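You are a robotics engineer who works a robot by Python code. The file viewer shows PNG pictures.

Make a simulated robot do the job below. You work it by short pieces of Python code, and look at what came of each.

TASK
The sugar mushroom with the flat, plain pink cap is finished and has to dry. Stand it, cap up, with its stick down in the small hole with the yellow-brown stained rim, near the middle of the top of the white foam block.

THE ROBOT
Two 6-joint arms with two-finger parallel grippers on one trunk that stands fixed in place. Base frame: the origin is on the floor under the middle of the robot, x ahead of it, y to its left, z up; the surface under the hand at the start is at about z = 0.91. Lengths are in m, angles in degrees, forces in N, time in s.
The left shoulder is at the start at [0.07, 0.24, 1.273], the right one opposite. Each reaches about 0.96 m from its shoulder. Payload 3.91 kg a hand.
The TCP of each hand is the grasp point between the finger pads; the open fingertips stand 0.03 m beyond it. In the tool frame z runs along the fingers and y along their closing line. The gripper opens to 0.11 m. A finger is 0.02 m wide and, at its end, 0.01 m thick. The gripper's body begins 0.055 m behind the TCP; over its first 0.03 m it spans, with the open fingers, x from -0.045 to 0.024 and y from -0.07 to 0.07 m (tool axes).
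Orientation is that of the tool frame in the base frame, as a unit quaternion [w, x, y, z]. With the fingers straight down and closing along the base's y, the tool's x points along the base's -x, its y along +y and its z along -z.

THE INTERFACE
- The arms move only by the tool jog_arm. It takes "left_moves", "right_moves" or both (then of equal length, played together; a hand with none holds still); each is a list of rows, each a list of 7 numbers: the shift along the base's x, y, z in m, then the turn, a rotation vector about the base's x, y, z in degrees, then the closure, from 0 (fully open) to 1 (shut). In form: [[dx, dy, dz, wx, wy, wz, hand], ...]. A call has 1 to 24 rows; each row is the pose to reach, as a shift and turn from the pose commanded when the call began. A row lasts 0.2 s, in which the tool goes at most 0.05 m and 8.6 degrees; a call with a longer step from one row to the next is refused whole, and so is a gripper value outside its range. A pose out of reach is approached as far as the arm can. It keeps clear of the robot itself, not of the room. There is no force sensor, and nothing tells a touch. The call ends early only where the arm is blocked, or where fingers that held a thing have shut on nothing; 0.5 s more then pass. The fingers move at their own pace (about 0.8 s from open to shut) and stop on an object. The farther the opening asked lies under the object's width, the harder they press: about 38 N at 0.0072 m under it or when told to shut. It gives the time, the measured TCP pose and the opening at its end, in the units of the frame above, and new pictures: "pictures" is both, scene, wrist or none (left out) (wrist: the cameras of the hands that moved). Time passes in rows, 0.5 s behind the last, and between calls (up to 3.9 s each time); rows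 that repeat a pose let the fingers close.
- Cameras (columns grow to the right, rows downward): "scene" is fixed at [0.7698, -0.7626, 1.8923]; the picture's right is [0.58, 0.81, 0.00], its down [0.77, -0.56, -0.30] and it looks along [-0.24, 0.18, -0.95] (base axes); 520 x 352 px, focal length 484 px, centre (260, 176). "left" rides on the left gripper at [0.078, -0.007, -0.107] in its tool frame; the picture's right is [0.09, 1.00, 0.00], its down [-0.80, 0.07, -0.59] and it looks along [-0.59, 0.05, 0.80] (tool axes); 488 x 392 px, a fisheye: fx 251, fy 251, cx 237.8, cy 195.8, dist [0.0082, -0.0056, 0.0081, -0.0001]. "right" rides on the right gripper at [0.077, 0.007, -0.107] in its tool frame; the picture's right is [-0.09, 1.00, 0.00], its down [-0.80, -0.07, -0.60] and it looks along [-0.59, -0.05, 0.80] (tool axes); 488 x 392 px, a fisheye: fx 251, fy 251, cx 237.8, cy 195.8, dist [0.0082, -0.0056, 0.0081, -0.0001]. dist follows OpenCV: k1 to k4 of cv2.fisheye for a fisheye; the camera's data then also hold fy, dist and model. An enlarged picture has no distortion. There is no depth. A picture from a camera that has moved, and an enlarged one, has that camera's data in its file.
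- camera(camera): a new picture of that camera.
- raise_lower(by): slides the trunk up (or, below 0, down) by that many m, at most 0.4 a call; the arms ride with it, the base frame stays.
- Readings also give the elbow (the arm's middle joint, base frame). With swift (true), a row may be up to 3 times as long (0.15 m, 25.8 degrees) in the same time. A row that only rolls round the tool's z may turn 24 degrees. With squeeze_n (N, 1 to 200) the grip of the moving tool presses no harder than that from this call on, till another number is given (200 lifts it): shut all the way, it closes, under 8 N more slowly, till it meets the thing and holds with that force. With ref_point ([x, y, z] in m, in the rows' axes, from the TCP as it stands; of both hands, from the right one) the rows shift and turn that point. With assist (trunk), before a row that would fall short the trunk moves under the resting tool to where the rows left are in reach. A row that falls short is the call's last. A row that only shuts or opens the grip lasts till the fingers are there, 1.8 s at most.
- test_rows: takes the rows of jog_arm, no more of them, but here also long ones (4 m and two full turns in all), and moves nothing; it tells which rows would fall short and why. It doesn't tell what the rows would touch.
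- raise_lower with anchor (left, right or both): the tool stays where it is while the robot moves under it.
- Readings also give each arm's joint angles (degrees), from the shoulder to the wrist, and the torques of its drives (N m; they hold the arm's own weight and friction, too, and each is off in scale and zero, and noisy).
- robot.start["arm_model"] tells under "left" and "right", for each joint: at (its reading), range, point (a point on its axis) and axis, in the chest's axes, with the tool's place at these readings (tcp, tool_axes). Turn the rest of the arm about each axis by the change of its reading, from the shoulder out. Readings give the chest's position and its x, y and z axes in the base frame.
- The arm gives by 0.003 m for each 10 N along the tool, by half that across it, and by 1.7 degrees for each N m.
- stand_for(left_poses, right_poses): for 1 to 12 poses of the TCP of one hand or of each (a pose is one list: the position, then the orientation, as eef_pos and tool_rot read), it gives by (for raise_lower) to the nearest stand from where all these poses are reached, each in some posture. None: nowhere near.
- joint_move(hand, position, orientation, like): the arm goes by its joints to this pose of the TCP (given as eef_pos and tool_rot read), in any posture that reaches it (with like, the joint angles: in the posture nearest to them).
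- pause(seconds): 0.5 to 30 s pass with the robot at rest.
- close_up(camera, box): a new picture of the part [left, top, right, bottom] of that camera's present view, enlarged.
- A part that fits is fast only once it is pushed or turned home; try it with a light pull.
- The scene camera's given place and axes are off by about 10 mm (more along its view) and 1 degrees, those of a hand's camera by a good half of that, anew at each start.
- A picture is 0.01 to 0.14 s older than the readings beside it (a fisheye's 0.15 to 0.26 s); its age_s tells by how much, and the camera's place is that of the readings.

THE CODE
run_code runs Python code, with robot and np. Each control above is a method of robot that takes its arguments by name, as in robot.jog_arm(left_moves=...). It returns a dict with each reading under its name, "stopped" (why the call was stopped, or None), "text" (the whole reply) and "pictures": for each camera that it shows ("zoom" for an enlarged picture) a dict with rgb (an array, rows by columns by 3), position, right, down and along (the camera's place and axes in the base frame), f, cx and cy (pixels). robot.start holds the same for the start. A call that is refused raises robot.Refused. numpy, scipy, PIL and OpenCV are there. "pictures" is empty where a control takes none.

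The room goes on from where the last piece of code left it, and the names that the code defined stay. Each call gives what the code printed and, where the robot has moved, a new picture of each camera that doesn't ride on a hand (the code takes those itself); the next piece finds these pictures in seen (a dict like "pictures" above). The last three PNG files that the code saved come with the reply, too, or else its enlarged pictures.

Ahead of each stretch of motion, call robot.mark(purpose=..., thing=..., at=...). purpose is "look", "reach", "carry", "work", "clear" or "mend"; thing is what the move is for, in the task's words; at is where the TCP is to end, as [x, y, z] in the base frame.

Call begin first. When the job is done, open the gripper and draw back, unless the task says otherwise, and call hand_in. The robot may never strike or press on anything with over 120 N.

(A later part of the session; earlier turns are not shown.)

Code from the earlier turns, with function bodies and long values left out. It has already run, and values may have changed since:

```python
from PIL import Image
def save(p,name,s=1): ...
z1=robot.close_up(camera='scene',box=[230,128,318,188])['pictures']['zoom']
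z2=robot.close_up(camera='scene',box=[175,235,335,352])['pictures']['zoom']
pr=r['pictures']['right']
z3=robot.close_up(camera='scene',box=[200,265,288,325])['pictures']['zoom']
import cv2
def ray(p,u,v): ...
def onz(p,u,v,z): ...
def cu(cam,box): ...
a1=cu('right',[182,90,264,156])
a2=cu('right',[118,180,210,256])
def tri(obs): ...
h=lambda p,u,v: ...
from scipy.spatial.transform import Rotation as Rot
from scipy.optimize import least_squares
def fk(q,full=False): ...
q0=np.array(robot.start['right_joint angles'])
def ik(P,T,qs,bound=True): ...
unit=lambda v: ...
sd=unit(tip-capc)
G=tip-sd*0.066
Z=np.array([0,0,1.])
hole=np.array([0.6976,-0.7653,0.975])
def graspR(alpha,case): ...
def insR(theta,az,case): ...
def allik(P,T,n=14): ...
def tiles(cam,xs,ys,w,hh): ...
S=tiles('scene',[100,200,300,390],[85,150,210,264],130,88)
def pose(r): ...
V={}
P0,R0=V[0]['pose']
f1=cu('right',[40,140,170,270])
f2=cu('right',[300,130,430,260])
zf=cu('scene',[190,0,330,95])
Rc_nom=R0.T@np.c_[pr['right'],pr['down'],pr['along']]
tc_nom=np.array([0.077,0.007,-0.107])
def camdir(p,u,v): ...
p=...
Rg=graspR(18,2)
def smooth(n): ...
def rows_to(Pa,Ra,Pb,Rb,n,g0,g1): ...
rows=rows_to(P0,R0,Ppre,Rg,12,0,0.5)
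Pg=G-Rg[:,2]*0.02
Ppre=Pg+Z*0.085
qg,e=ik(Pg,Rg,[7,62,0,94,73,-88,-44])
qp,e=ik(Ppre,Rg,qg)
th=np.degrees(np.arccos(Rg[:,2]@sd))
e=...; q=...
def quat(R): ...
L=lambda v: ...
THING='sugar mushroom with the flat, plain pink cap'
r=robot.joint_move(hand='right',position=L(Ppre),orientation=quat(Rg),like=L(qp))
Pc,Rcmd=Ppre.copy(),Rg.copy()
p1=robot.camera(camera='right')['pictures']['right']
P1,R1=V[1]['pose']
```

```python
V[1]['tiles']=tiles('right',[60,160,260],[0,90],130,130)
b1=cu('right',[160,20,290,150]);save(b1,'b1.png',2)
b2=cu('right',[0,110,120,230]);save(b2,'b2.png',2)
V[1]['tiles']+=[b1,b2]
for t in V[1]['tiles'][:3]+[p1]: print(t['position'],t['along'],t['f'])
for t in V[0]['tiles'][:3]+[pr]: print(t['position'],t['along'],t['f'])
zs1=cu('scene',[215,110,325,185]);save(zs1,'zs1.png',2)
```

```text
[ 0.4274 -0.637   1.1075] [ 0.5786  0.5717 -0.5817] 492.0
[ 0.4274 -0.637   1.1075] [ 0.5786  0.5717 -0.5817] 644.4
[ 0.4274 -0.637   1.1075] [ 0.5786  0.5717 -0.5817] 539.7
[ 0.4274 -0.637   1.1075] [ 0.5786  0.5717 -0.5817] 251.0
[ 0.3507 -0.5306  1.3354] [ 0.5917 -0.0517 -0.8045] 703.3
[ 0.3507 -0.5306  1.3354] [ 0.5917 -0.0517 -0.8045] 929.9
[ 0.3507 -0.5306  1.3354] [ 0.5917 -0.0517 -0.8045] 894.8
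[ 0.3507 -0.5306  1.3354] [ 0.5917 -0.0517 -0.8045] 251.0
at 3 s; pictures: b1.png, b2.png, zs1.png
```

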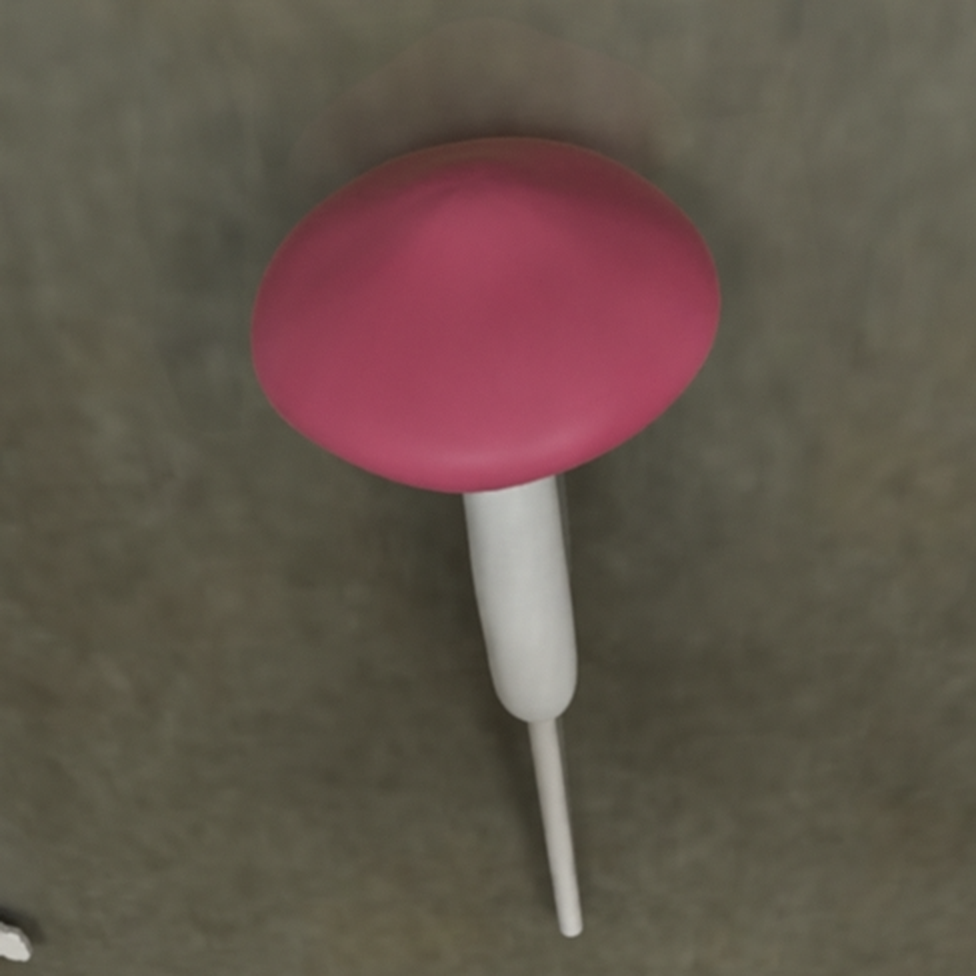

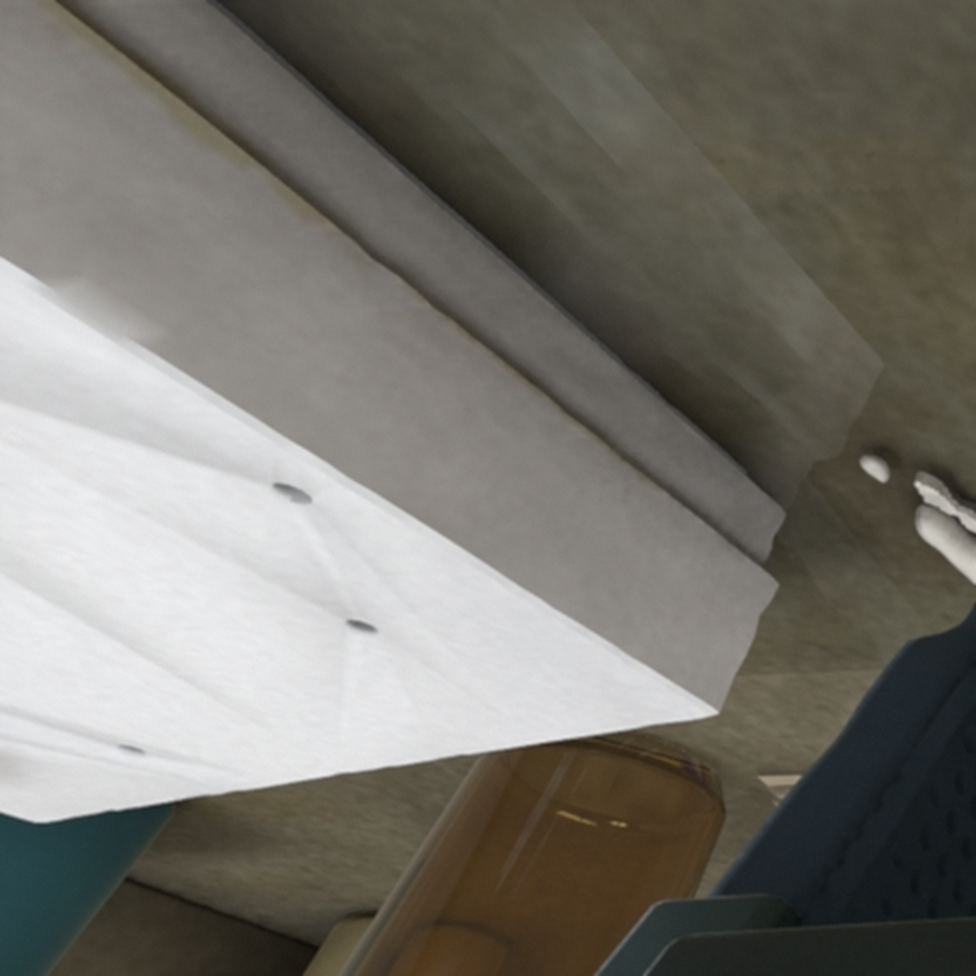

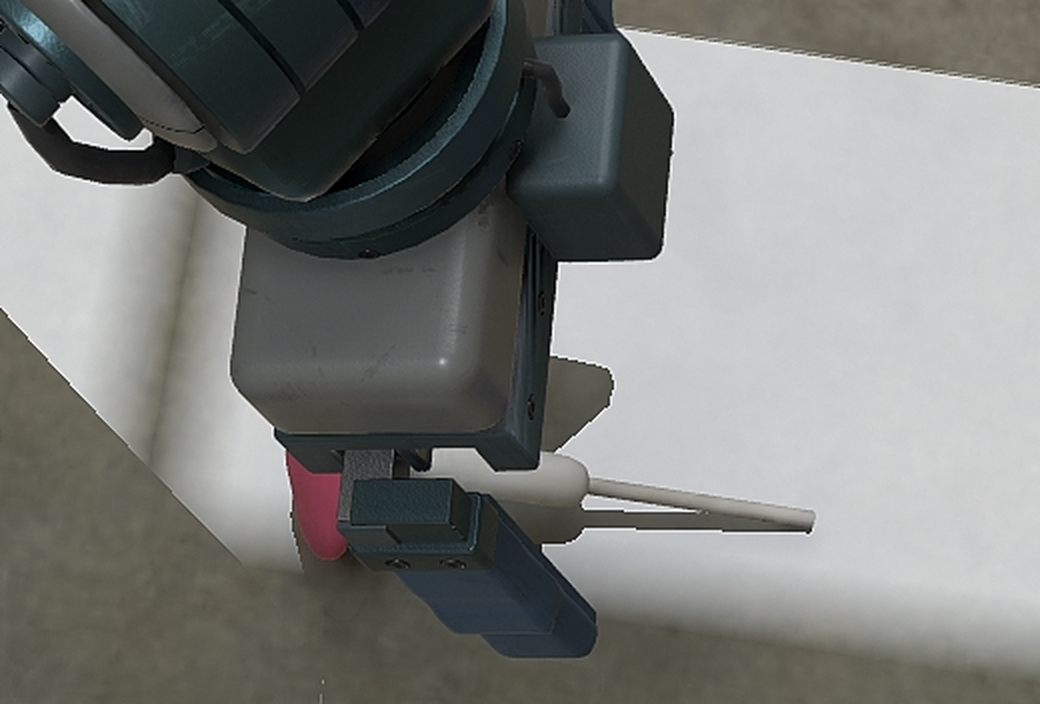

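```python
print('tip',tri([h(a1,855,778),h(b1,571,929)]))
print('capc',tri([h(a1,283,431),h(b1,486,315)]))
print('h4',tri([h(a2,555,455),h(b2,293,493)]))
print('h5',tri([h(a2,651,594),h(b2,362,626)]))
def campose(p):
    M=np.c_[p['right'],p['down'],p['along']];U,_,Vt=np.linalg.svd(M);return np.array(p['position']),U@Vt
X0,Y0,RES,NX,NY=0.35,-0.95,0.0005,1000,1400
def ortho(tl,C,z,x0=X0,y0=Y0,res=RES,nx=NX,ny=NY):
    gx,gy=np.meshgrid(x0+res*np.arange(nx),y0+res*np.arange(ny),indexing='ij')
    W=np.stack([gx,gy,np.full_like(gx,z)],-1);c=(W-C[0])@C[1]
    out=np.zeros((nx,ny,3),np.float32);hp=np.zeros((nx,ny),np.float32);best=np.zeros((nx,ny))
    for t in tl:
        u=(c[...,0]/c[...,2]*t['f']+t['cx']-.5).astype(np.float32);v=(c[...,1]/c[...,2]*t['f']+t['cy']-.5).astype(np.float32)
        H,Wd=t['rgb'].shape[:2]
        m=np.minimum(np.minimum(u,Wd-1-u),np.minimum(v,H-1-v))*(c[...,2]>0.01)
        im=cv2.remap(t['rgb'].astype(np.float32),u,v,cv2.INTER_LINEAR,borderMode=cv2.BORDER_REPLICATE)
        g=np.log(im.mean(-1)+5);g=cv2.GaussianBlur(g,(0,0),1.2)-cv2.GaussianBlur(g,(0,0),6)
        k=m>best;out[k]=im[k];hp[k]=g[k];best[k]=m[k]
    return out,hp,best>3
CS=campose(S[0])
O={'s':ortho(S,CS,0.91),0:ortho(V[0]['tiles'],campose(pr),0.91),1:ortho(V[1]['tiles'],campose(p1),0.91)}
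Image.fromarray(np.vstack([O[k][0][::2,::2] for k in O]).astype(np.uint8)).save('o.png')
def match(A,B,w=30,sr=60,step=30,thr=0.5):
    res=[]
    for i in range(w+sr,A[1].shape[0]-w-sr,step):
        for j in range(w+sr,A[1].shape[1]-w-sr,step):
            if not A[2][i-w:i+w+1,j-w:j+w+1].all(): continue
            T=A[1][i-w:i+w+1,j-w:j+w+1]
            if np.abs(T).max()>0.12 or not B[2][i,j]: continue
            I=np.clip(B[1][i-w-sr:i+w+sr+1,j-w-sr:j+w+sr+1],-.1,.1)
            c=cv2.matchTemplate(I,T,cv2.TM_CCOEFF_NORMED)
            a,b=np.unravel_index(c.argmax(),c.shape)
            if c[a,b]<thr or min(a,b)<1 or max(a,b)>=2*sr: continue
            da=.5*(c[a-1,b]-c[a+1,b])/(c[a-1,b]-2*c[a,b]+c[a+1,b]);db=.5*(c[a,b-1]-c[a,b+1])/(c[a,b-1]-2*c[a,b]+c[a,b+1])
            res.append((i,j,a+da-sr,b+db-sr,c[a,b]))
    return np.array(res)
M={}
for a,b in ((0,1),(0,'s'),(1,'s')):
    M[a,b]=match(O[a],O[b]);print(a,b,len(M[a,b]));print(M[a,b][::max(1,len(M[a,b])//12)].round(2))
```

```text
tip (array([ 0.5473, -0.5171,  0.9193]), [0.001, 0.001])
capc (array([ 0.4768, -0.5961,  0.941 ]), [0.0012, 0.0012])
h4 (array([ 0.6477, -0.6936,  0.982 ]), [0.0003, 0.0003])
h5 (array([ 0.6882, -0.6841,  0.9812]), [0.0004, 0.0004])
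0 1 198
[[ 120.   1050.      1.84    4.16    0.84]
 [ 210.    600.      3.69    1.39    0.7 ]
 [ 240.    840.      3.74    3.83    0.97]
 [ 300.    840.      4.14    4.26    0.72]
 [ 360.    660.      5.54    1.87    0.94]
 [ 390.    750.      5.72    2.71    0.93]
 [ 420.    720.      6.48    2.33    0.96]
 [ 450.    660.      6.83    1.5     0.95]
 [ 480.    480.      7.92   -1.32    0.81]
 [ 480.    960.      6.26    3.67    0.98]
 [ 510.    960.      6.22    3.48    0.91]
 [ 540.    990.      6.48    3.76    0.68]
 [ 780.    390.     31.12   41.84    0.73]]
0 s 229
[[  90.    240.     14.84   36.96    0.94]
 [ 210.    600.     11.01   36.76    0.95]
 [ 270.    870.      8.11   37.57    0.87]
 [ 330.    930.      8.29   38.54    0.82]
 [ 360.   1080.      6.82   39.4     0.57]
 [ 390.   1020.      7.52   39.21    0.6 ]
 [ 420.    960.      8.22   39.39    0.9 ]
 [ 450.    960.      8.35   39.57    0.57]
 [ 480.   1080.      6.81   39.77    0.78]
 [ 540.    810.     10.32   39.76    0.95]
 [ 720.    690.     12.62   40.85    0.94]
 [ 810.    690.     11.94   40.18    0.75]
 [ 900.    690.     13.88   42.33    0.97]]
1 s 166
[[  90.   1080.     42.66  -57.8     0.51]
 [ 210.    870.      4.63   32.79    0.88]
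 [ 270.    930.      3.62   33.49    0.84]
 [ 330.    960.      2.99   34.08    0.83]
 [ 390.    690.      5.14   36.05    0.86]
 [ 420.    690.      4.6    36.38    0.89]
 [ 450.    510.      5.57   39.12    0.9 ]
 [ 450.    930.      2.93   35.69    0.64]
 [ 480.    600.      4.54   38.33    0.86]
 [ 480.   1170.      1.06   36.59    0.93]
 [ 510.    870.      2.87   36.27    0.65]
 [ 540.    780.      2.92   37.04    0.95]
 [ 570.    540.     -0.84   13.68    0.57]]
at 3 s; pictures: o.png
```

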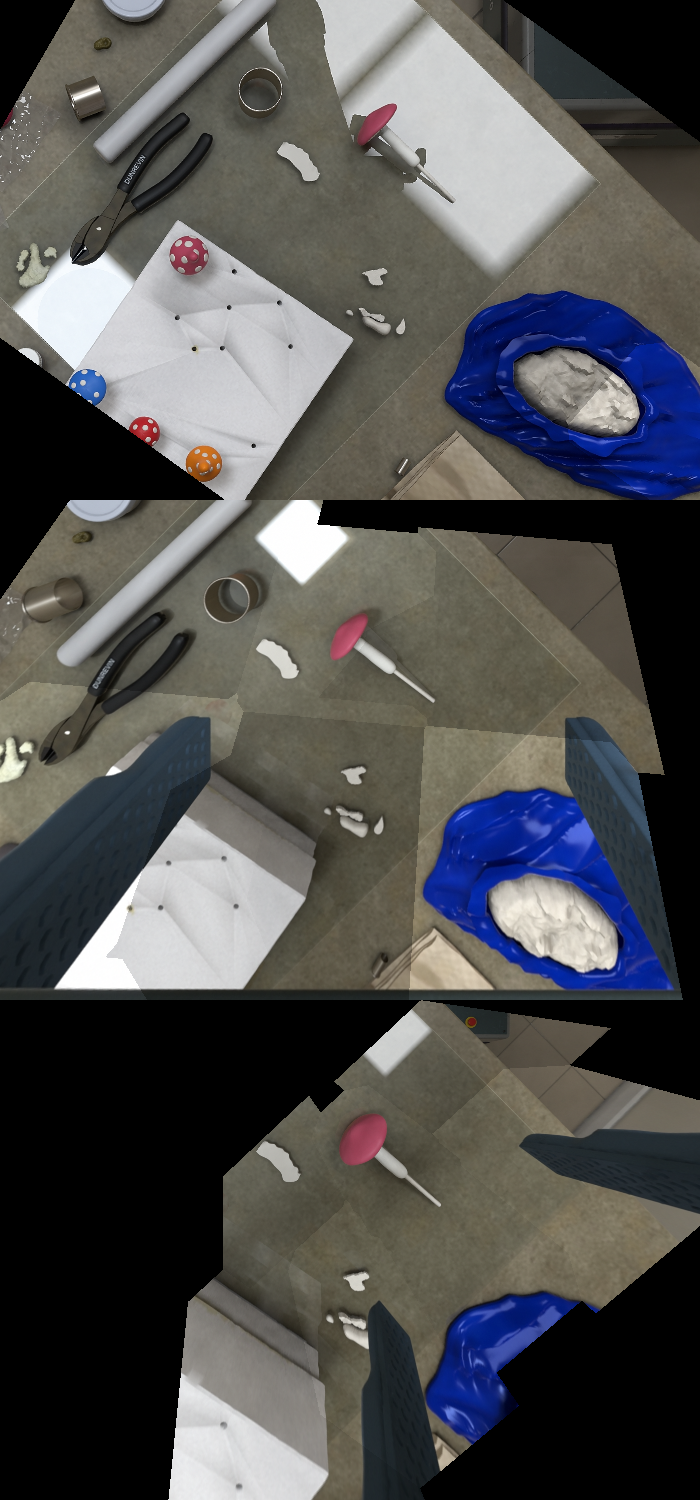

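```python
PAIRS=[]  # (viewA, dirsA, viewB, dirsB, plane)
def addpairs(a,b,m,Ca_,Cb_,z,plane,x0=X0,y0=Y0,res=RES,thr=0.8):
    m=m[m[:,4]>thr]
    A=np.c_[x0+res*m[:,0],y0+res*m[:,1]];B=A+res*m[:,2:4]
    Hh,inl=cv2.findHomography(A*1000,B*1000,cv2.RANSAC,0.35);k=inl[:,0]>0
    dA=(np.c_[A[k],np.full(k.sum(),z)]-Ca_[0])@Ca_[1];dB=(np.c_[B[k],np.full(k.sum(),z)]-Cb_[0])@Cb_[1]
    PAIRS.append((a,dA,b,dB,plane));print(a,b,len(m),k.sum())
CN={'s':CS,0:campose(pr),1:campose(p1)}
for (a,b),m in M.items(): addpairs(a,b,m,CN[a],CN[b],0.91,0)
cd=lambda p,u,v:camdir(p,u/2,v/2)
PTS={'hole':[('s',cd(z3,490.5,360)),(0,cd(a2,242,626))],
 'h2':[('s',cd(z2,506.5,311.5)),(0,cd(a2,360,617))],
 'h3':[('s',cd(z2,453,198.5)),(0,cd(a2,336,484))],
 'h4':[('s',cd(z2,567,99)),(0,cd(a2,555,455)),(1,cd(b2,293,493))],
 'h5':[('s',cd(z2,670,185.5)),(0,cd(a2,651,594)),(1,cd(b2,362,626))],
 'h6':[('s',cd(z2,761,504)),(1,cd(b2,131,748))],
 'tip':[('s',cd(z1,838,441)),(0,cd(a1,853,777)),(1,cd(b1,571,929))],
 'capc':[('s',cd(z1,252,350)),(0,cd(a1,283,431))]}
FING=[(cd(f1,824,252),1,-1),(cd(f1,872,380),-1,-1),(cd(f2,136,237),1,1),(cd(f2,114,384),-1,1)]
Rc_nom=Rot.from_matrix([R0.T@campose(pr)[1],R1.T@campose(p1)[1]]).mean().as_matrix()
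rv=lambda v:Rot.from_rotvec(v).as_matrix()
TOOLOBS=[(0,cd(zf,317,623),-1,-1)]
def unpack(x):
    C={'s':(CS[0]+x[0:3],rv(x[3:6])@CS[1])};tc=tc_nom+x[6:9];Rc=rv(x[9:12])@Rc_nom;T={}
    for n,k in enumerate(V):
        y=x[16+6*n:22+6*n];P=V[k]['pose'][0]+y[:3];R=rv(y[3:])@campose(V[k]['full'])[1]@Rc_nom.T
        T[k]=(P,R);C[k]=(P+R@tc,R@Rc)
    return C,T,tc,Rc
def tri2(C,obs):
    A=np.zeros((3,3));b=np.zeros(3);rs=[]
    for k,d in obs:
        o=C[k][0];d=unit(C[k][1]@d);Mx=np.eye(3)-np.outer(d,d);A+=Mx;b+=Mx@o;rs.append((o,Mx))
    X=np.linalg.solve(A,b);return X,np.concatenate([Mx@(X-o) for o,Mx in rs])
def hit(Ck,d,z):
    w=np.atleast_2d(d)@Ck[1].T;return Ck[0]+w*((z-Ck[0][2])/w[:,2:3])
def resid(x,v=False):
    C,T,tc,Rc=unpack(x);o=[x[0:3]/0.012,x[3:6]/np.radians(1),x[6:9]/0.004,x[9:12]/np.radians(.5),[(x[12]-0.91)/0.01,(x[13]-0.98)/0.05,(x[14]-0.0095)/0.001,(x[15]-0.03)/0.0015]]
    for n,k in enumerate(V):
        y=x[16+6*n:22+6*n];o+=[y[:3]/0.0007,y[3:]/np.radians(.2),(T[k][0]+T[k][1]@tc_nom-V[k]['full']['position'])/0.001]
    for a,dA,b,dB,pl in PAIRS:
        e=(hit(C[a],dA,x[12+pl])-hit(C[b],dB,x[12+pl]))[:,:2].ravel();o.append(e/0.0003)
        if v: print(a,b,'rms mm',round(e.std()*1000,3))
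    for nme,obs in PTS.items():
        if len(obs)<2: continue
        X,e=tri2(C,obs);o.append(e/(0.00015 if nme[0]=='h' else 0.0005))
        if v: print(nme,X,(np.abs(e).max()*1000).round(2))
    for d,sx,sy in FING:
        d=Rc@d;w=np.array([sx*x[14],sy*0.055,x[15]])-tc;e=w-d*(w@d);o.append(e/0.0004)
        if v: print('fing',e*1000)
    for k,d,sx,sy in TOOLOBS:
        d=C['s'][1]@d;w=T[k][0]+T[k][1]@np.array([sx*x[14],sy*0.055,x[15]])-C['s'][0];e=w-d*(w@d);o.append(e/0.0008)
        if v: print('tool',e*1000)
    return np.concatenate(o)
def BA():
    x=np.zeros(16+6*len(V));x[12:16]=[.91,.98,.0095,.03]
    s=least_squares(resid,x,x_scale=1e-3);x=s.x;resid(x,True)
    sdv=np.sqrt(np.diag(np.linalg.inv(s.jac.T@s.jac)))
    print('scene',x[:3],np.degrees(x[3:6]),'\nmount',x[6:9],np.degrees(x[9:12]),'\nplanes',x[12:16],sdv[12:16])
    for n,k in enumerate(V): print(k,x[16+6*n:19+6*n],np.degrees(x[19+6*n:22+6*n]))
    return x
xb=BA();C,T,tc,Rc=unpack(xb)
```

```text
0 1 148 141
0 s 152 137
1 s 114 112
0 1 rms mm 0.061
0 s rms mm 0.075
1 s rms mm 0.062
hole [ 0.6938 -0.7687  0.9759] 0.02
h2 [ 0.6931 -0.7427  0.9761] 0.02
h3 [ 0.6558 -0.736   0.9758] 0.02
h4 [ 0.6518 -0.6896  0.9761] 0.04
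h5 [ 0.6921 -0.6796  0.976 ] 0.06
h6 [ 0.7836 -0.7143  0.976 ] 0.15
tip [ 0.547  -0.5125  0.9172] 0.24
capc [ 0.477  -0.5915  0.9376] 0.1
fing [0.1002 0.1079 0.1121]
fing [-0.1244  0.0414 -0.0526]
fing [-0.0685 -0.2051  0.0246]
fing [ 0.037  -0.0328  0.0257]
tool [-0.3126  0.5795  0.342 ]
scene [-0.016  -0.0071 -0.008 ] [-0.3244 -0.3743 -0.3381] 
mount [0.0004 0.0026 0.005 ] [-0.1117 -0.2379 -0.1791] 
planes [0.9116 0.98   0.0093 0.0295] [0.0015 0.05   0.0002 0.0013]
0 [-0.0001 -0.0001 -0.0009] [ 0.0201 -0.0342  0.0361]
1 [ 0.0002 -0.0005 -0.0001] [ 0.1538 -0.0838  0.0681]
at 3 s; pictures: none, as the robot has not moved
```

```python
from scipy.ndimage import map_coordinates,gaussian_filter1d
def proj(Ck,p,W):
    c=(np.atleast_2d(W)-Ck[0])@Ck[1];return np.c_[c[:,0]/c[:,2]*p['f']+p['cx'],c[:,1]/c[:,2]*p['f']+p['cy']]
def pdir(p,uv):
    uv=np.atleast_2d(uv);d=np.c_[(uv[:,0]-p['cx'])/p['f'],(uv[:,1]-p['cy'])/p['f'],np.ones(len(uv))];return d/np.linalg.norm(d,axis=1)[:,None]
def edges(p,A,B,hw,n=20,ch=2):
    A=np.array(A,float);B=np.array(B,float);t=unit(B-A);nn=np.array([-t[1],t[0]]);g=p['rgb'][...,ch].astype(float)
    s=np.arange(-hw,hw+.01,.1);Lp=[];Rp=[]
    for k in np.linspace(0,1,n):
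        c=A+(B-A)*k;pr_=0
        for o in (-1,0,1):
            q=c+o*t+s[:,None]*nn;pr_=pr_+map_coordinates(g,[q[:,1]-.5,q[:,0]-.5],order=1)
        d=gaussian_filter1d(pr_,7,order=1)
        Lp.append(c+s[d.argmax()]*nn);Rp.append(c+s[d.argmin()]*nn)
    return np.array(Lp),np.array(Rp)
b3=cu('right',[192,68,274,150]);save(b3,'b3.png',2)
def crop(p,box,name,s=6):
    im=Image.fromarray(p['rgb']).crop(box);im.resize((im.width*s,im.height*s),Image.BICUBIC).save(name)
crop(z1,(260,170,440,250),'c1.png');crop(a1,(280,280,450,410),'c2.png')
```

```text
at 3 s; pictures: b3.png, c1.png, c2.png
```

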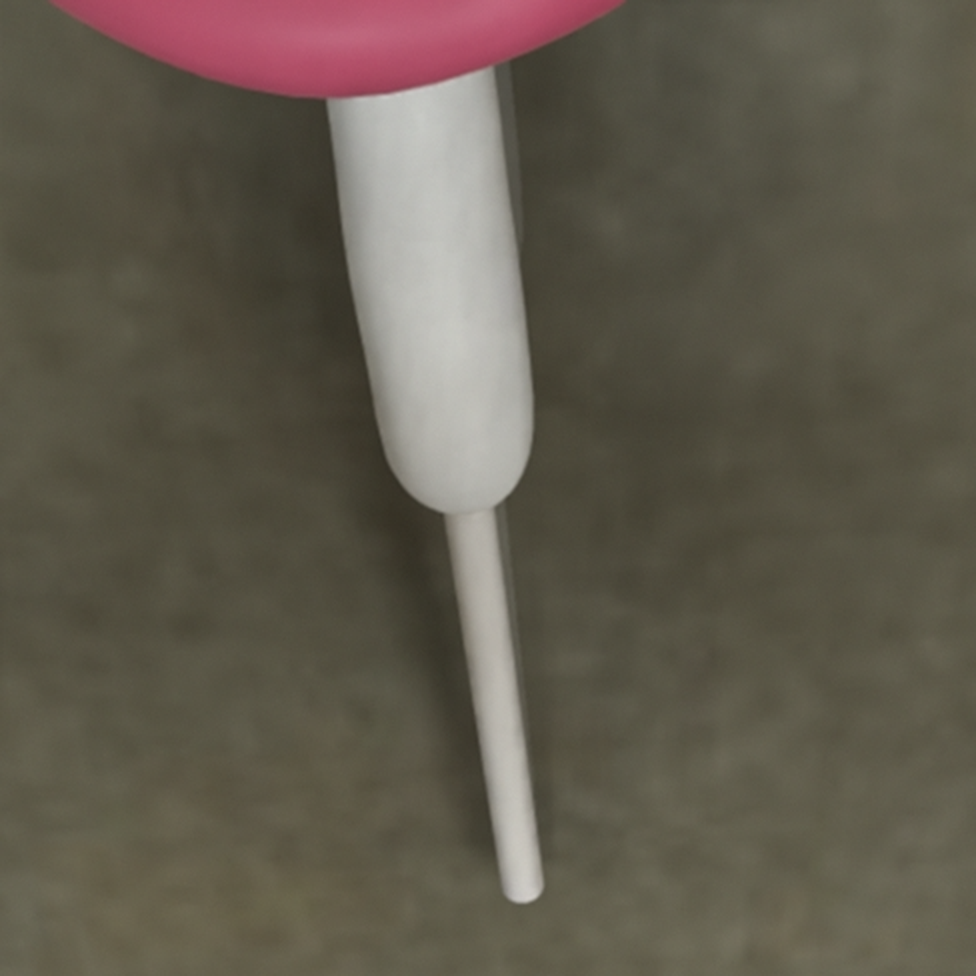

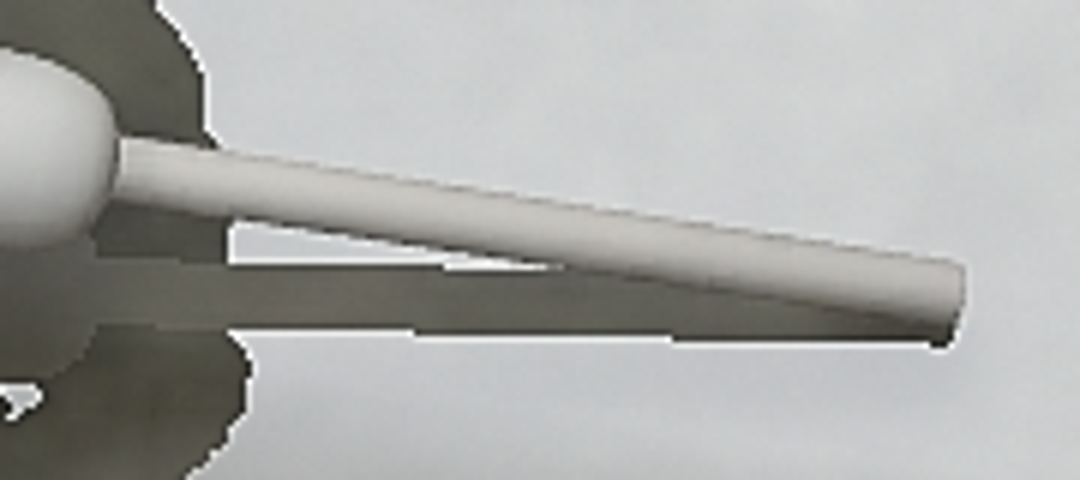

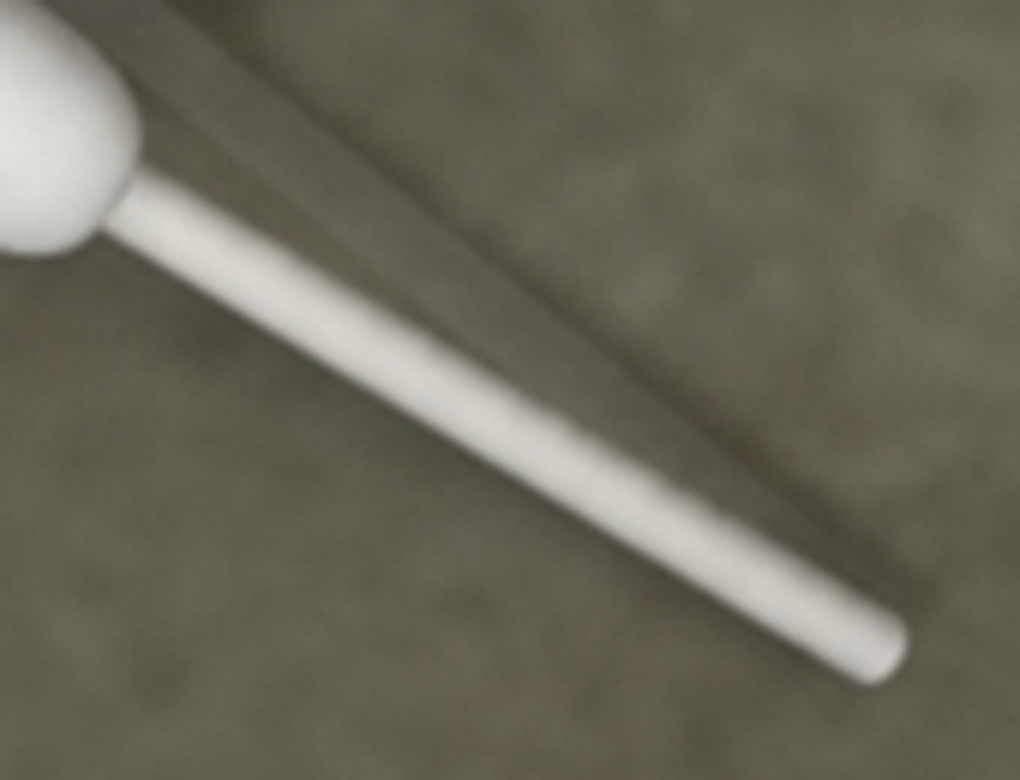

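```python
E0=edges(a1,(306,316),(420,385),11);E1=edges(b3,(237,265),(260,438),18)
sc_up=np.array([[140,138],[500,193],[950,260]])/6+[260,170];sc_lo=np.array([[130,204],[600,277],[930,325]])/6+[260,170]
def linedist(Ck,p,uv,A,d):
    w=pdir(p,uv)@Ck[1].T;n=np.cross(w,d);n/=np.linalg.norm(n,axis=1)[:,None]
    dist=n@(A-Ck[0]);m=np.cross(w,n);s=(m@(Ck[0]-A))/(m@d)
    return dist,s
tip0=tri2(C,PTS['tip'])[0]
def basis(d):
    e1=unit(np.cross(Z,d)) if abs(d[2])<.9 else unit(np.cross([1,0,0],d));return e1,np.cross(d,e1)
e1,e2=basis(sd)
def lf(x):
    A=tip0+x[0]*e1+x[1]*e2;d=unit(sd+x[2]*e1+x[3]*e2);o=[]
    for k,p,E in ((0,a1,E0),(1,b3,E1),('s',z1,(sc_up,sc_lo))):
        da=linedist(C[k],p,E[0],A,d)[0];db=linedist(C[k],p,E[1],A,d)[0]
        o.append((da+db)/2*1000*(2.5 if k=='s' else 1))
    return np.concatenate(o)
s=least_squares(lf,np.zeros(4));x=s.x;A=tip0+x[0]*e1+x[1]*e2;sd=unit(sd+x[2]*e1+x[3]*e2)
print(A,sd,np.degrees(np.arcsin(sd[2])),s.fun.std())
for k,p,E in ((0,a1,E0),(1,b3,E1),('s',z1,(sc_up,sc_lo))):
    print(k,linedist(C[k],p,E[0],A,sd)[0].mean()*1000,linedist(C[k],p,E[1],A,sd)[0].mean()*1000)
print('end s',linedist(C['s'],z1,[[260+960/6,170+294/6]],A,sd),linedist(C[0],a1,[[280+892/6,280+657/6]],A,sd),linedist(C[1],b3,[[261,445]],A,sd))
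print('stem end',linedist(C['s'],z1,[[260+117/6,170+168/6]],A,sd))
for k,p,E in ((0,a1,edges(a1,(180,240),(288,306),26,12)),(1,b3,edges(b3,(207,55),(231,232),52,12))):
    da,sa=linedist(C[k],p,E[0],A,sd);db,sb=linedist(C[k],p,E[1],A,sd)
    print(k);print((np.c_[(sa+sb)/2,abs(da-db),(da+db)/2]*1000).round(2).T)
def capoutline(p):
    im=p['rgb'].astype(np.float32);red=(im[...,0]-im[...,1])/(im[...,0]+im[...,1]+10)
    big=cv2.resize(cv2.GaussianBlur(red,(0,0),.6),None,fx=4,fy=4,interpolation=cv2.INTER_LINEAR)
    cs,_=cv2.findContours((big>0.2).astype(np.uint8),cv2.RETR_EXTERNAL,cv2.CHAIN_APPROX_NONE)
    c=max(cs,key=cv2.contourArea)[:,0];return (c+.5)/4
for k,p in (('s',z1),(0,a1),(1,b1)):
    c=capoutline(p);dd,ss=linedist(C[k],p,c,A,sd)
    print(k,'cap',dd.min(),ss[dd.argmin()],dd.max(),ss[dd.argmax()],ss.min(),ss.max())
crop(z3,(225,160,265,200),'c1.png',20)
```

```text
[ 0.5469 -0.5123  0.9175] [ 0.6473  0.7367 -0.1957] -11.286444933045306 0.05579201531155658
0 1.7933767261095122 -1.8524188564563604
1 1.9948949709998756 -1.9003328906506607
s 1.9832177099465316 -2.02707469961577
end s (array([0.0001]), array([0.0002])) (array([0.0001]), array([0.0006])) (array([-0.0001]), array([-0.0001]))
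stem end (array([0.]), array([-0.0517]))
0
[[-94.71 -91.32 -87.9  -84.45 -80.98 -77.48 -73.95 -70.38 -66.79 -63.16 -59.5  -55.8 ]
 [ 10.73  10.74  10.79  11.01  11.14  11.48  11.73  11.84  11.89  11.74  11.71  10.63]
 [  0.04   0.08   0.14   0.23   0.13   0.1    0.09   0.09   0.12   0.05   0.01  -0.11]]
1
[[-85.6  -83.16 -80.67 -78.1  -75.47 -72.76 -69.97 -67.09 -64.14 -61.1  -57.95 -54.69]
 [ 11.14  11.25  11.4   11.58  11.76  11.91  11.93  11.85  11.83  11.8   11.49  10.44]
 [  0.21   0.16   0.11   0.05   0.06   0.08   0.09   0.13   0.14   0.11   0.04   0.01]]
s cap -0.024546954021586895 -0.10783206793113305 0.024500939950307898 -0.10743848856382959 -0.12010968092955174 -0.10175139629984267
0 cap -0.024168843176916716 -0.10754441940460101 0.024610073783841713 -0.10751547003301408 -0.12043154699898131 -0.09822450960521828
1 cap -0.02437345354189376 -0.10788730699834213 0.02486974731968763 -0.10722017863595912 -0.12345994526596092 -0.08704704390506297
at 3 s; pictures: c1.png
```

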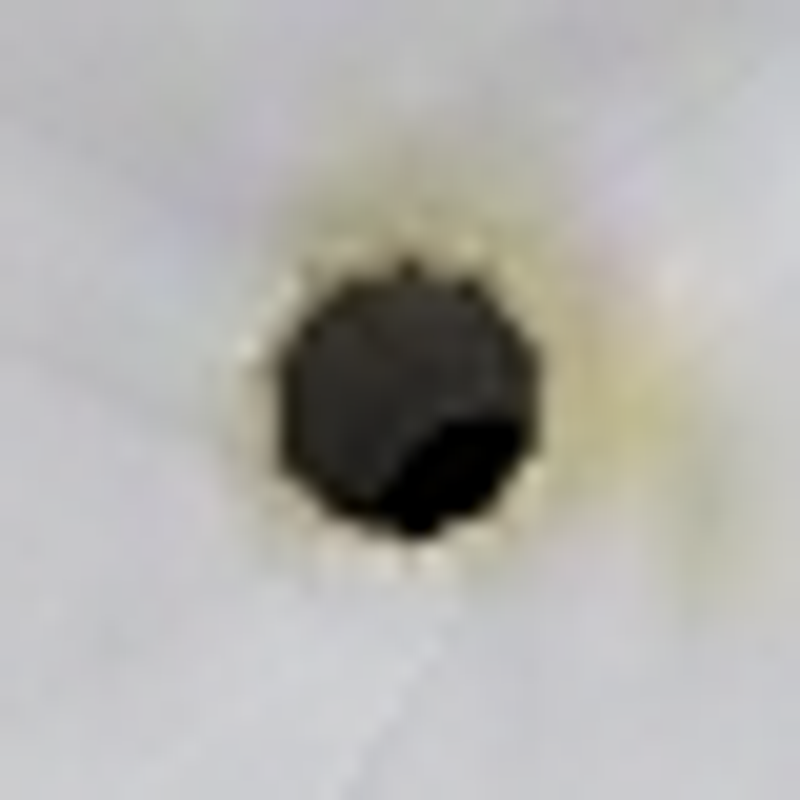

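```python
tipW=A+sd*0.0002
dh=unit([sd[0],sd[1],0]);Rg=graspR(18,2)
G=tipW-sd*0.068;Pg=G-Rg[:,2]*0.0205
print(G,Pg,[ (Pg+Rg@np.array([sx*0.01,0,0.03]))[2] for sx in (-1,1)])
def jog(rows,**kw):
    global Pc,Rcmd
    r=robot.jog_arm(right_moves=rows,**kw)
    Pc=Pc+np.array(rows[-1][:3]);Rcmd=rv(np.radians(rows[-1][3:6]))@Rcmd
    P,R=pose(r)
    print('stopped',r['stopped'],'pos',P,'err',(P-Pc)*1000,np.degrees(Rot.from_matrix(R@Rcmd.T).as_rotvec()),'gap',r['right_finger_gap'])
    print(r['right_joint angles'],r['right_joint torques'],r['chest position'])
    return r
rows=rows_to(Pc,Rcmd,Pg,Rg,8,0,0.72)
print(robot.test_rows(right_moves=rows)['text'])
robot.mark(purpose='reach',thing=THING,at=L(Pg.round(4)))
r=jog(rows,squeeze_n=12)
p2=robot.camera(camera='right')['pictures']['right'];save(p2,'r.png',2)
V[2]=dict(pose=pose(r),full=p2,cmd=(Pc.copy(),Rcmd.copy()))
V[2]['tiles']=tiles('right',[60,160,260],[0,110],130,130)
c1=cu('right',[150,70,320,240]);save(c1,'c1.png',2)
```

```text
[ 0.503  -0.5623  0.9307] [ 0.4988 -0.5671  0.9502] [np.float64(0.9247851139987431), np.float64(0.9186047741112442)]
every row is in reach
stopped None pos [ 0.4975 -0.5657  0.9487] err [-1.345   1.3526 -1.5266] [ 0.1396 -0.1175 -0.1309] gap 0.0829
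[1.8, 67.6, 0.0, 94.9, 80.5, -80.4, -44.7] [11.64, 21.01, 0.0, 0.57, 0.18, 0.42, -0.03] [0.0036, -0.0024, 1.2716]
at 8 s; pictures: scene, r.png, c1.png
```

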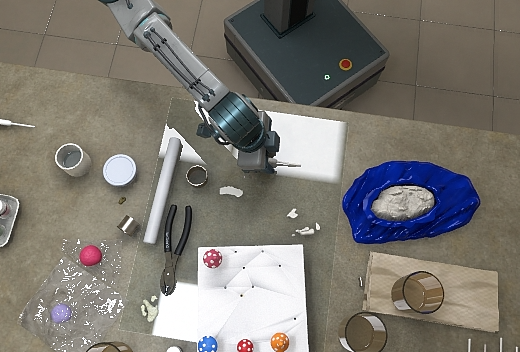

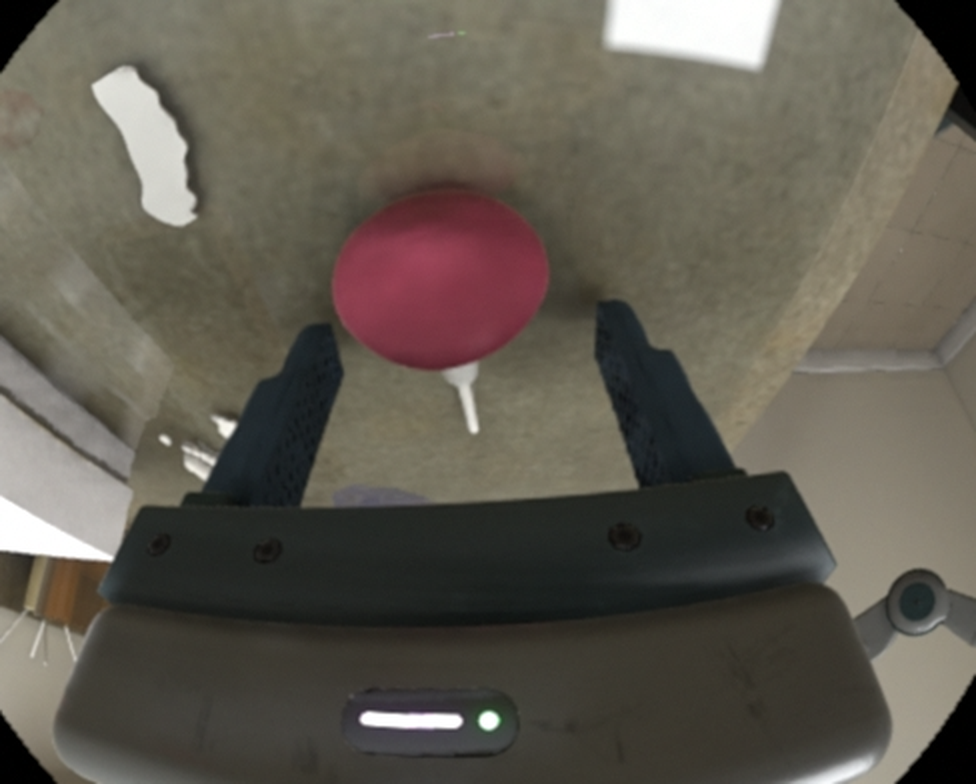

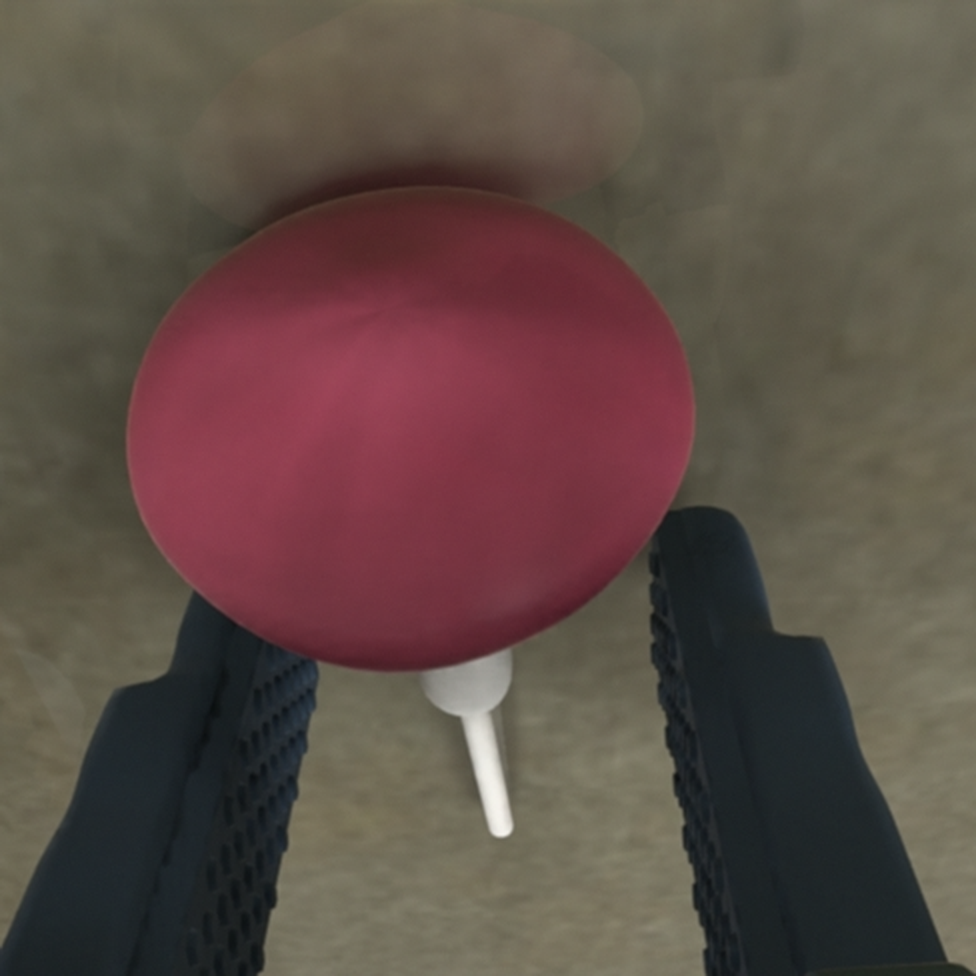

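```python
for t in [p2]+V[2]['tiles']+[c1]: print(t['position'],t['along'])
p2=robot.camera(camera='right')['pictures']['right'];V[2]['full']=p2
V[2]['tiles']=tiles('right',[60,160,260],[0,110],130,130)
c1=cu('right',[150,70,320,240]);c3=cu('right',[192,160,274,242]);save(c3,'c3.png',2)
def guess(k):
    P=V[k]['pose'][0];R=campose(V[k]['full'])[1]@Rc_nom.T;return (P+R@tc,R@Rc)
C[2]=guess(2)
zt=xb[12]
O={k:ortho(V[k]['tiles'],C[k],zt) for k in (0,1,2)}
for a in (0,1): addpairs(a,2,match(O[a],O[2],w=24,sr=20,step=24),C[a],C[2],zt,0)
xb=BA();C,T,tc,Rc=unpack(xb)
```

```text
[ 0.4223 -0.6434  1.0272] [ 0.5752  0.5773 -0.5796]
[ 0.4223 -0.6431  1.0275] [ 0.5744  0.5779 -0.5797]
[ 0.4226 -0.641   1.0266] [ 0.5736  0.575  -0.5833]
[ 0.4217 -0.6413  1.0259] [ 0.5739  0.5755 -0.5827]
[ 0.4216 -0.641   1.0262] [ 0.5753  0.5746 -0.5822]
[ 0.4217 -0.641   1.0259] [ 0.5745  0.575  -0.5826]
[ 0.4218 -0.641   1.0258] [ 0.5744  0.5751 -0.5826]
[ 0.4218 -0.641   1.0258] [ 0.5744  0.5751 -0.5826]
0 2 94 90
1 2 80 76
0 1 rms mm 0.061
0 s rms mm 0.075
1 s rms mm 0.063
0 2 rms mm 0.08
1 2 rms mm 0.078
hole [ 0.6957 -0.7699  0.9742] 0.01
h2 [ 0.695  -0.7437  0.9744] 0.03
h3 [ 0.6574 -0.737   0.9742] 0.03
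h4 [ 0.6534 -0.6902  0.9744] 0.04
h5 [ 0.6939 -0.6802  0.9743] 0.06
h6 [ 0.7861 -0.7151  0.9743] 0.16
tip [ 0.5479 -0.512   0.9151] 0.23
capc [ 0.4775 -0.5915  0.9357] 0.1
fing [0.0884 0.2104 0.1567]
fing [-0.1784  0.1548 -0.0326]
fing [-0.1271 -0.3644  0.0495]
fing [-0.0597 -0.2156  0.0251]
tool [-0.6686  0.9854  0.6118]
scene [-0.0139 -0.0083 -0.0037] [-0.3272 -0.3842 -0.3382] 
mount [0.0007 0.0027 0.0045] [-0.1097 -0.2898 -0.2074] 
planes [0.9095 0.98   0.0093 0.0291] [0.0013 0.05   0.0002 0.0012]
0 [-0.0002  0.0002 -0.0009] [0.0232 0.0128 0.0086]
1 [ 0.0007 -0.0005 -0.0015] [ 0.125  -0.0395  0.0438]
2 [-0.0005 -0.0003  0.0011] [ 0.0721 -0.1231  0.0783]
at 8 s; pictures: c3.png
```

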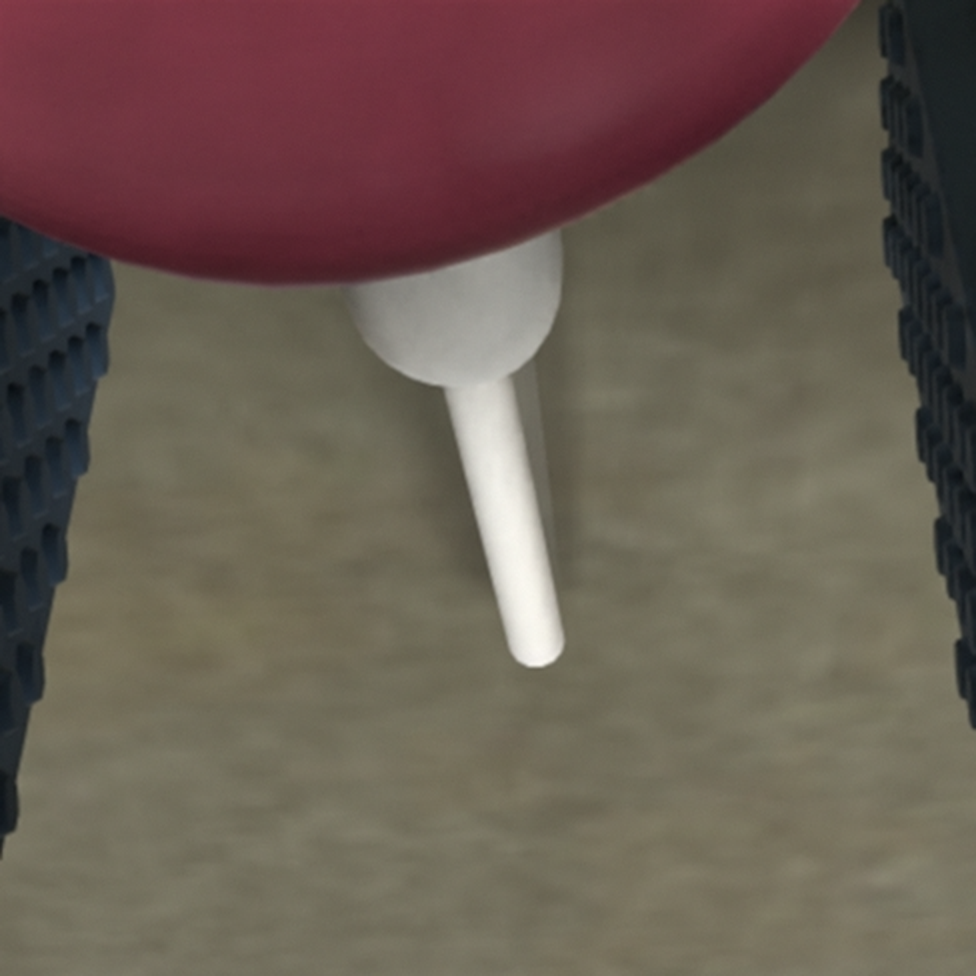

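```python
def resid(x,v=False):
    C,T,tc,Rc=unpack(x);o=[x[0:3]/0.012,x[3:6]/np.radians(1),x[6:9]/0.004,x[9:12]/np.radians(.5),[(x[12]-0.91)/0.01,(x[13]-0.98)/0.05,(x[14]-0.0095)/0.001,(x[15]-0.03)/0.0015]]
    for n,k in enumerate(V):
        y=x[16+6*n:22+6*n];o+=[y[:3]/0.001,y[3:]/np.radians(.2),(T[k][0]+T[k][1]@tc_nom-V[k]['full']['position'])/0.0013]
        if 'cmd' in V[k]: o+=[(T[k][0]-V[k]['cmd'][0])/0.001,Rot.from_matrix(T[k][1]@V[k]['cmd'][1].T).as_rotvec()/np.radians(.3)]
    for a,dA,b,dB,pl in PAIRS:
        e=(hit(C[a],dA,x[12+pl])-hit(C[b],dB,x[12+pl]))[:,:2].ravel();o.append(e/0.0002)
        if v: print(a,b,'rms mm',round(e.std()*1000,3))
    for nme,obs in PTS.items():
        if len(obs)<2: continue
        X,e=tri2(C,obs);o.append(e/(0.00008 if nme[0]=='h' else 0.0005))
        if v: print(nme,X,(np.abs(e).max()*1000).round(2))
    for d,sx,sy in FING:
        d=Rc@d;w=np.array([sx*x[14],sy*0.055,x[15]])-tc;e=w-d*(w@d);o.append(e/0.0004)
    for k,d,sx,sy in TOOLOBS:
        d=C['s'][1]@d;w=T[k][0]+T[k][1]@np.array([sx*x[14],sy*0.055,x[15]])-C['s'][0];e=w-d*(w@d);o.append(e/0.0008)
    return np.concatenate(o)
PTS['tip'].append((2,cd(c3,537,645)))
xb=BA();C,T,tc,Rc=unpack(xb)
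E2=edges(c3,(242,202),(267,316),26)
def fitaxis():
    tip0=tri2(C,PTS['tip'])[0];e1,e2=basis(sd)
    def lf(x):
        A=tip0+x[0]*e1+x[1]*e2;d=unit(sd+x[2]*e1+x[3]*e2);o=[]
        for k,p,E in ((0,a1,E0),(1,b3,E1),(2,c3,E2),('s',z1,(sc_up,sc_lo))):
            da=linedist(C[k],p,E[0],A,d)[0];db=linedist(C[k],p,E[1],A,d)[0]
            o.append((da+db)/2*1000*(2.5 if k=='s' else 1))
        return np.concatenate(o)
    s=least_squares(lf,np.zeros(4));x=s.x;print('axis rms',s.fun.std(),x)
    return tip0+x[0]*e1+x[1]*e2,unit(sd+x[2]*e1+x[3]*e2)
tipW,sd=fitaxis()
P2,R2=T[2]
print('tip tool',R2.T@(tipW-P2),'dir',R2.T@sd,'grasp pt',R2.T@(tipW-0.068*sd-P2))
print('finger low',[(P2+R2@np.array([sx*0.01,0,0.03]))[2]-(tipW[2]-0.002) for sx in (-1,1)])
print(linedist(C[2],c3,E2[0],tipW,sd)[0].mean(),linedist(C[2],c3,E2[1],tipW,sd)[0].mean())
```

```text
0 1 rms mm 0.061
0 s rms mm 0.076
1 s rms mm 0.062
0 2 rms mm 0.079
1 2 rms mm 0.078
hole [ 0.6953 -0.7696  0.9748] 0.01
h2 [ 0.6946 -0.7435  0.975 ] 0.03
h3 [ 0.6571 -0.7369  0.9747] 0.03
h4 [ 0.6531 -0.6902  0.975 ] 0.04
h5 [ 0.6936 -0.6802  0.9749] 0.06
h6 [ 0.7855 -0.7151  0.9748] 0.15
tip [ 0.5479 -0.5123  0.916 ] 0.27
capc [ 0.4777 -0.5916  0.9363] 0.1
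scene [-0.0142 -0.0082 -0.0055] [-0.3187 -0.3745 -0.3533] 
mount [0.0006 0.0026 0.0045] [-0.1691 -0.2979 -0.1763] 
planes [0.9102 0.98   0.0093 0.0291] [0.0014 0.05   0.0002 0.0013]
0 [ 0.0002  0.     -0.0012] [-0.0445  0.0166  0.0225]
1 [ 0.0009 -0.0006 -0.0012] [ 0.0761 -0.0797  0.0424]
2 [-0.0003 -0.0005  0.0016] [ 0.0199 -0.1665  0.0739]
axis rms 0.06880173967622144 [ 0.0001  0.      0.0001 -0.0007]
tip tool [-0.0597 -0.0025  0.0554] dir [-0.8719  0.0005  0.4896] grasp pt [-0.0004 -0.0025  0.0221]
finger low [np.float64(0.01082270602810409), np.float64(0.004646289080653898)]
0.002035812494406052 -0.0018816048226830446
at 8 s; pictures: none, as the robot has not moved
```

```python
dP=R2@np.array([0,-0.0025,0])-Z*0.0018
robot.mark(purpose='reach',thing=THING,at=L((Pc+dP).round(4)))
rows=[L(np.r_[dP*.6,0,0,0,.76]),L(np.r_[dP,0,0,0,.8]),L(np.r_[dP,0,0,0,1])]
r=jog(rows,squeeze_n=12)
def settle():
    last=None
    for i in range(12):
        p=robot.camera(camera='right')['pictures']['right']
        if last is not None and np.allclose(last['position'],p['position'],atol=1e-6) and np.allclose(last['along'],p['along'],atol=1e-6): break
        last=p
    print('settled after',i)
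    return p
p3=settle();save(p3,'r.png',2)
d1=cu('right',[150,70,320,240]);d3=cu('right',[192,160,274,242]);save(d1,'d1.png',2);save(d3,'d3.png',2)
```

```text
stopped None pos [ 0.5022 -0.5695  0.9485] err [ 1.479  -0.795   0.0833] [-0.0004  0.192  -0.1088] gap 0.0108
[3.3, 66.4, 0.0, 93.9, 79.3, -82.1, -45.4] [11.52, 19.59, -0.04, 0.44, -0.02, 0.53, -0.04] [0.0034, -0.0021, 1.2717]
settled after 1
at 11 s; pictures: scene, r.png, d1.png, d3.png
```

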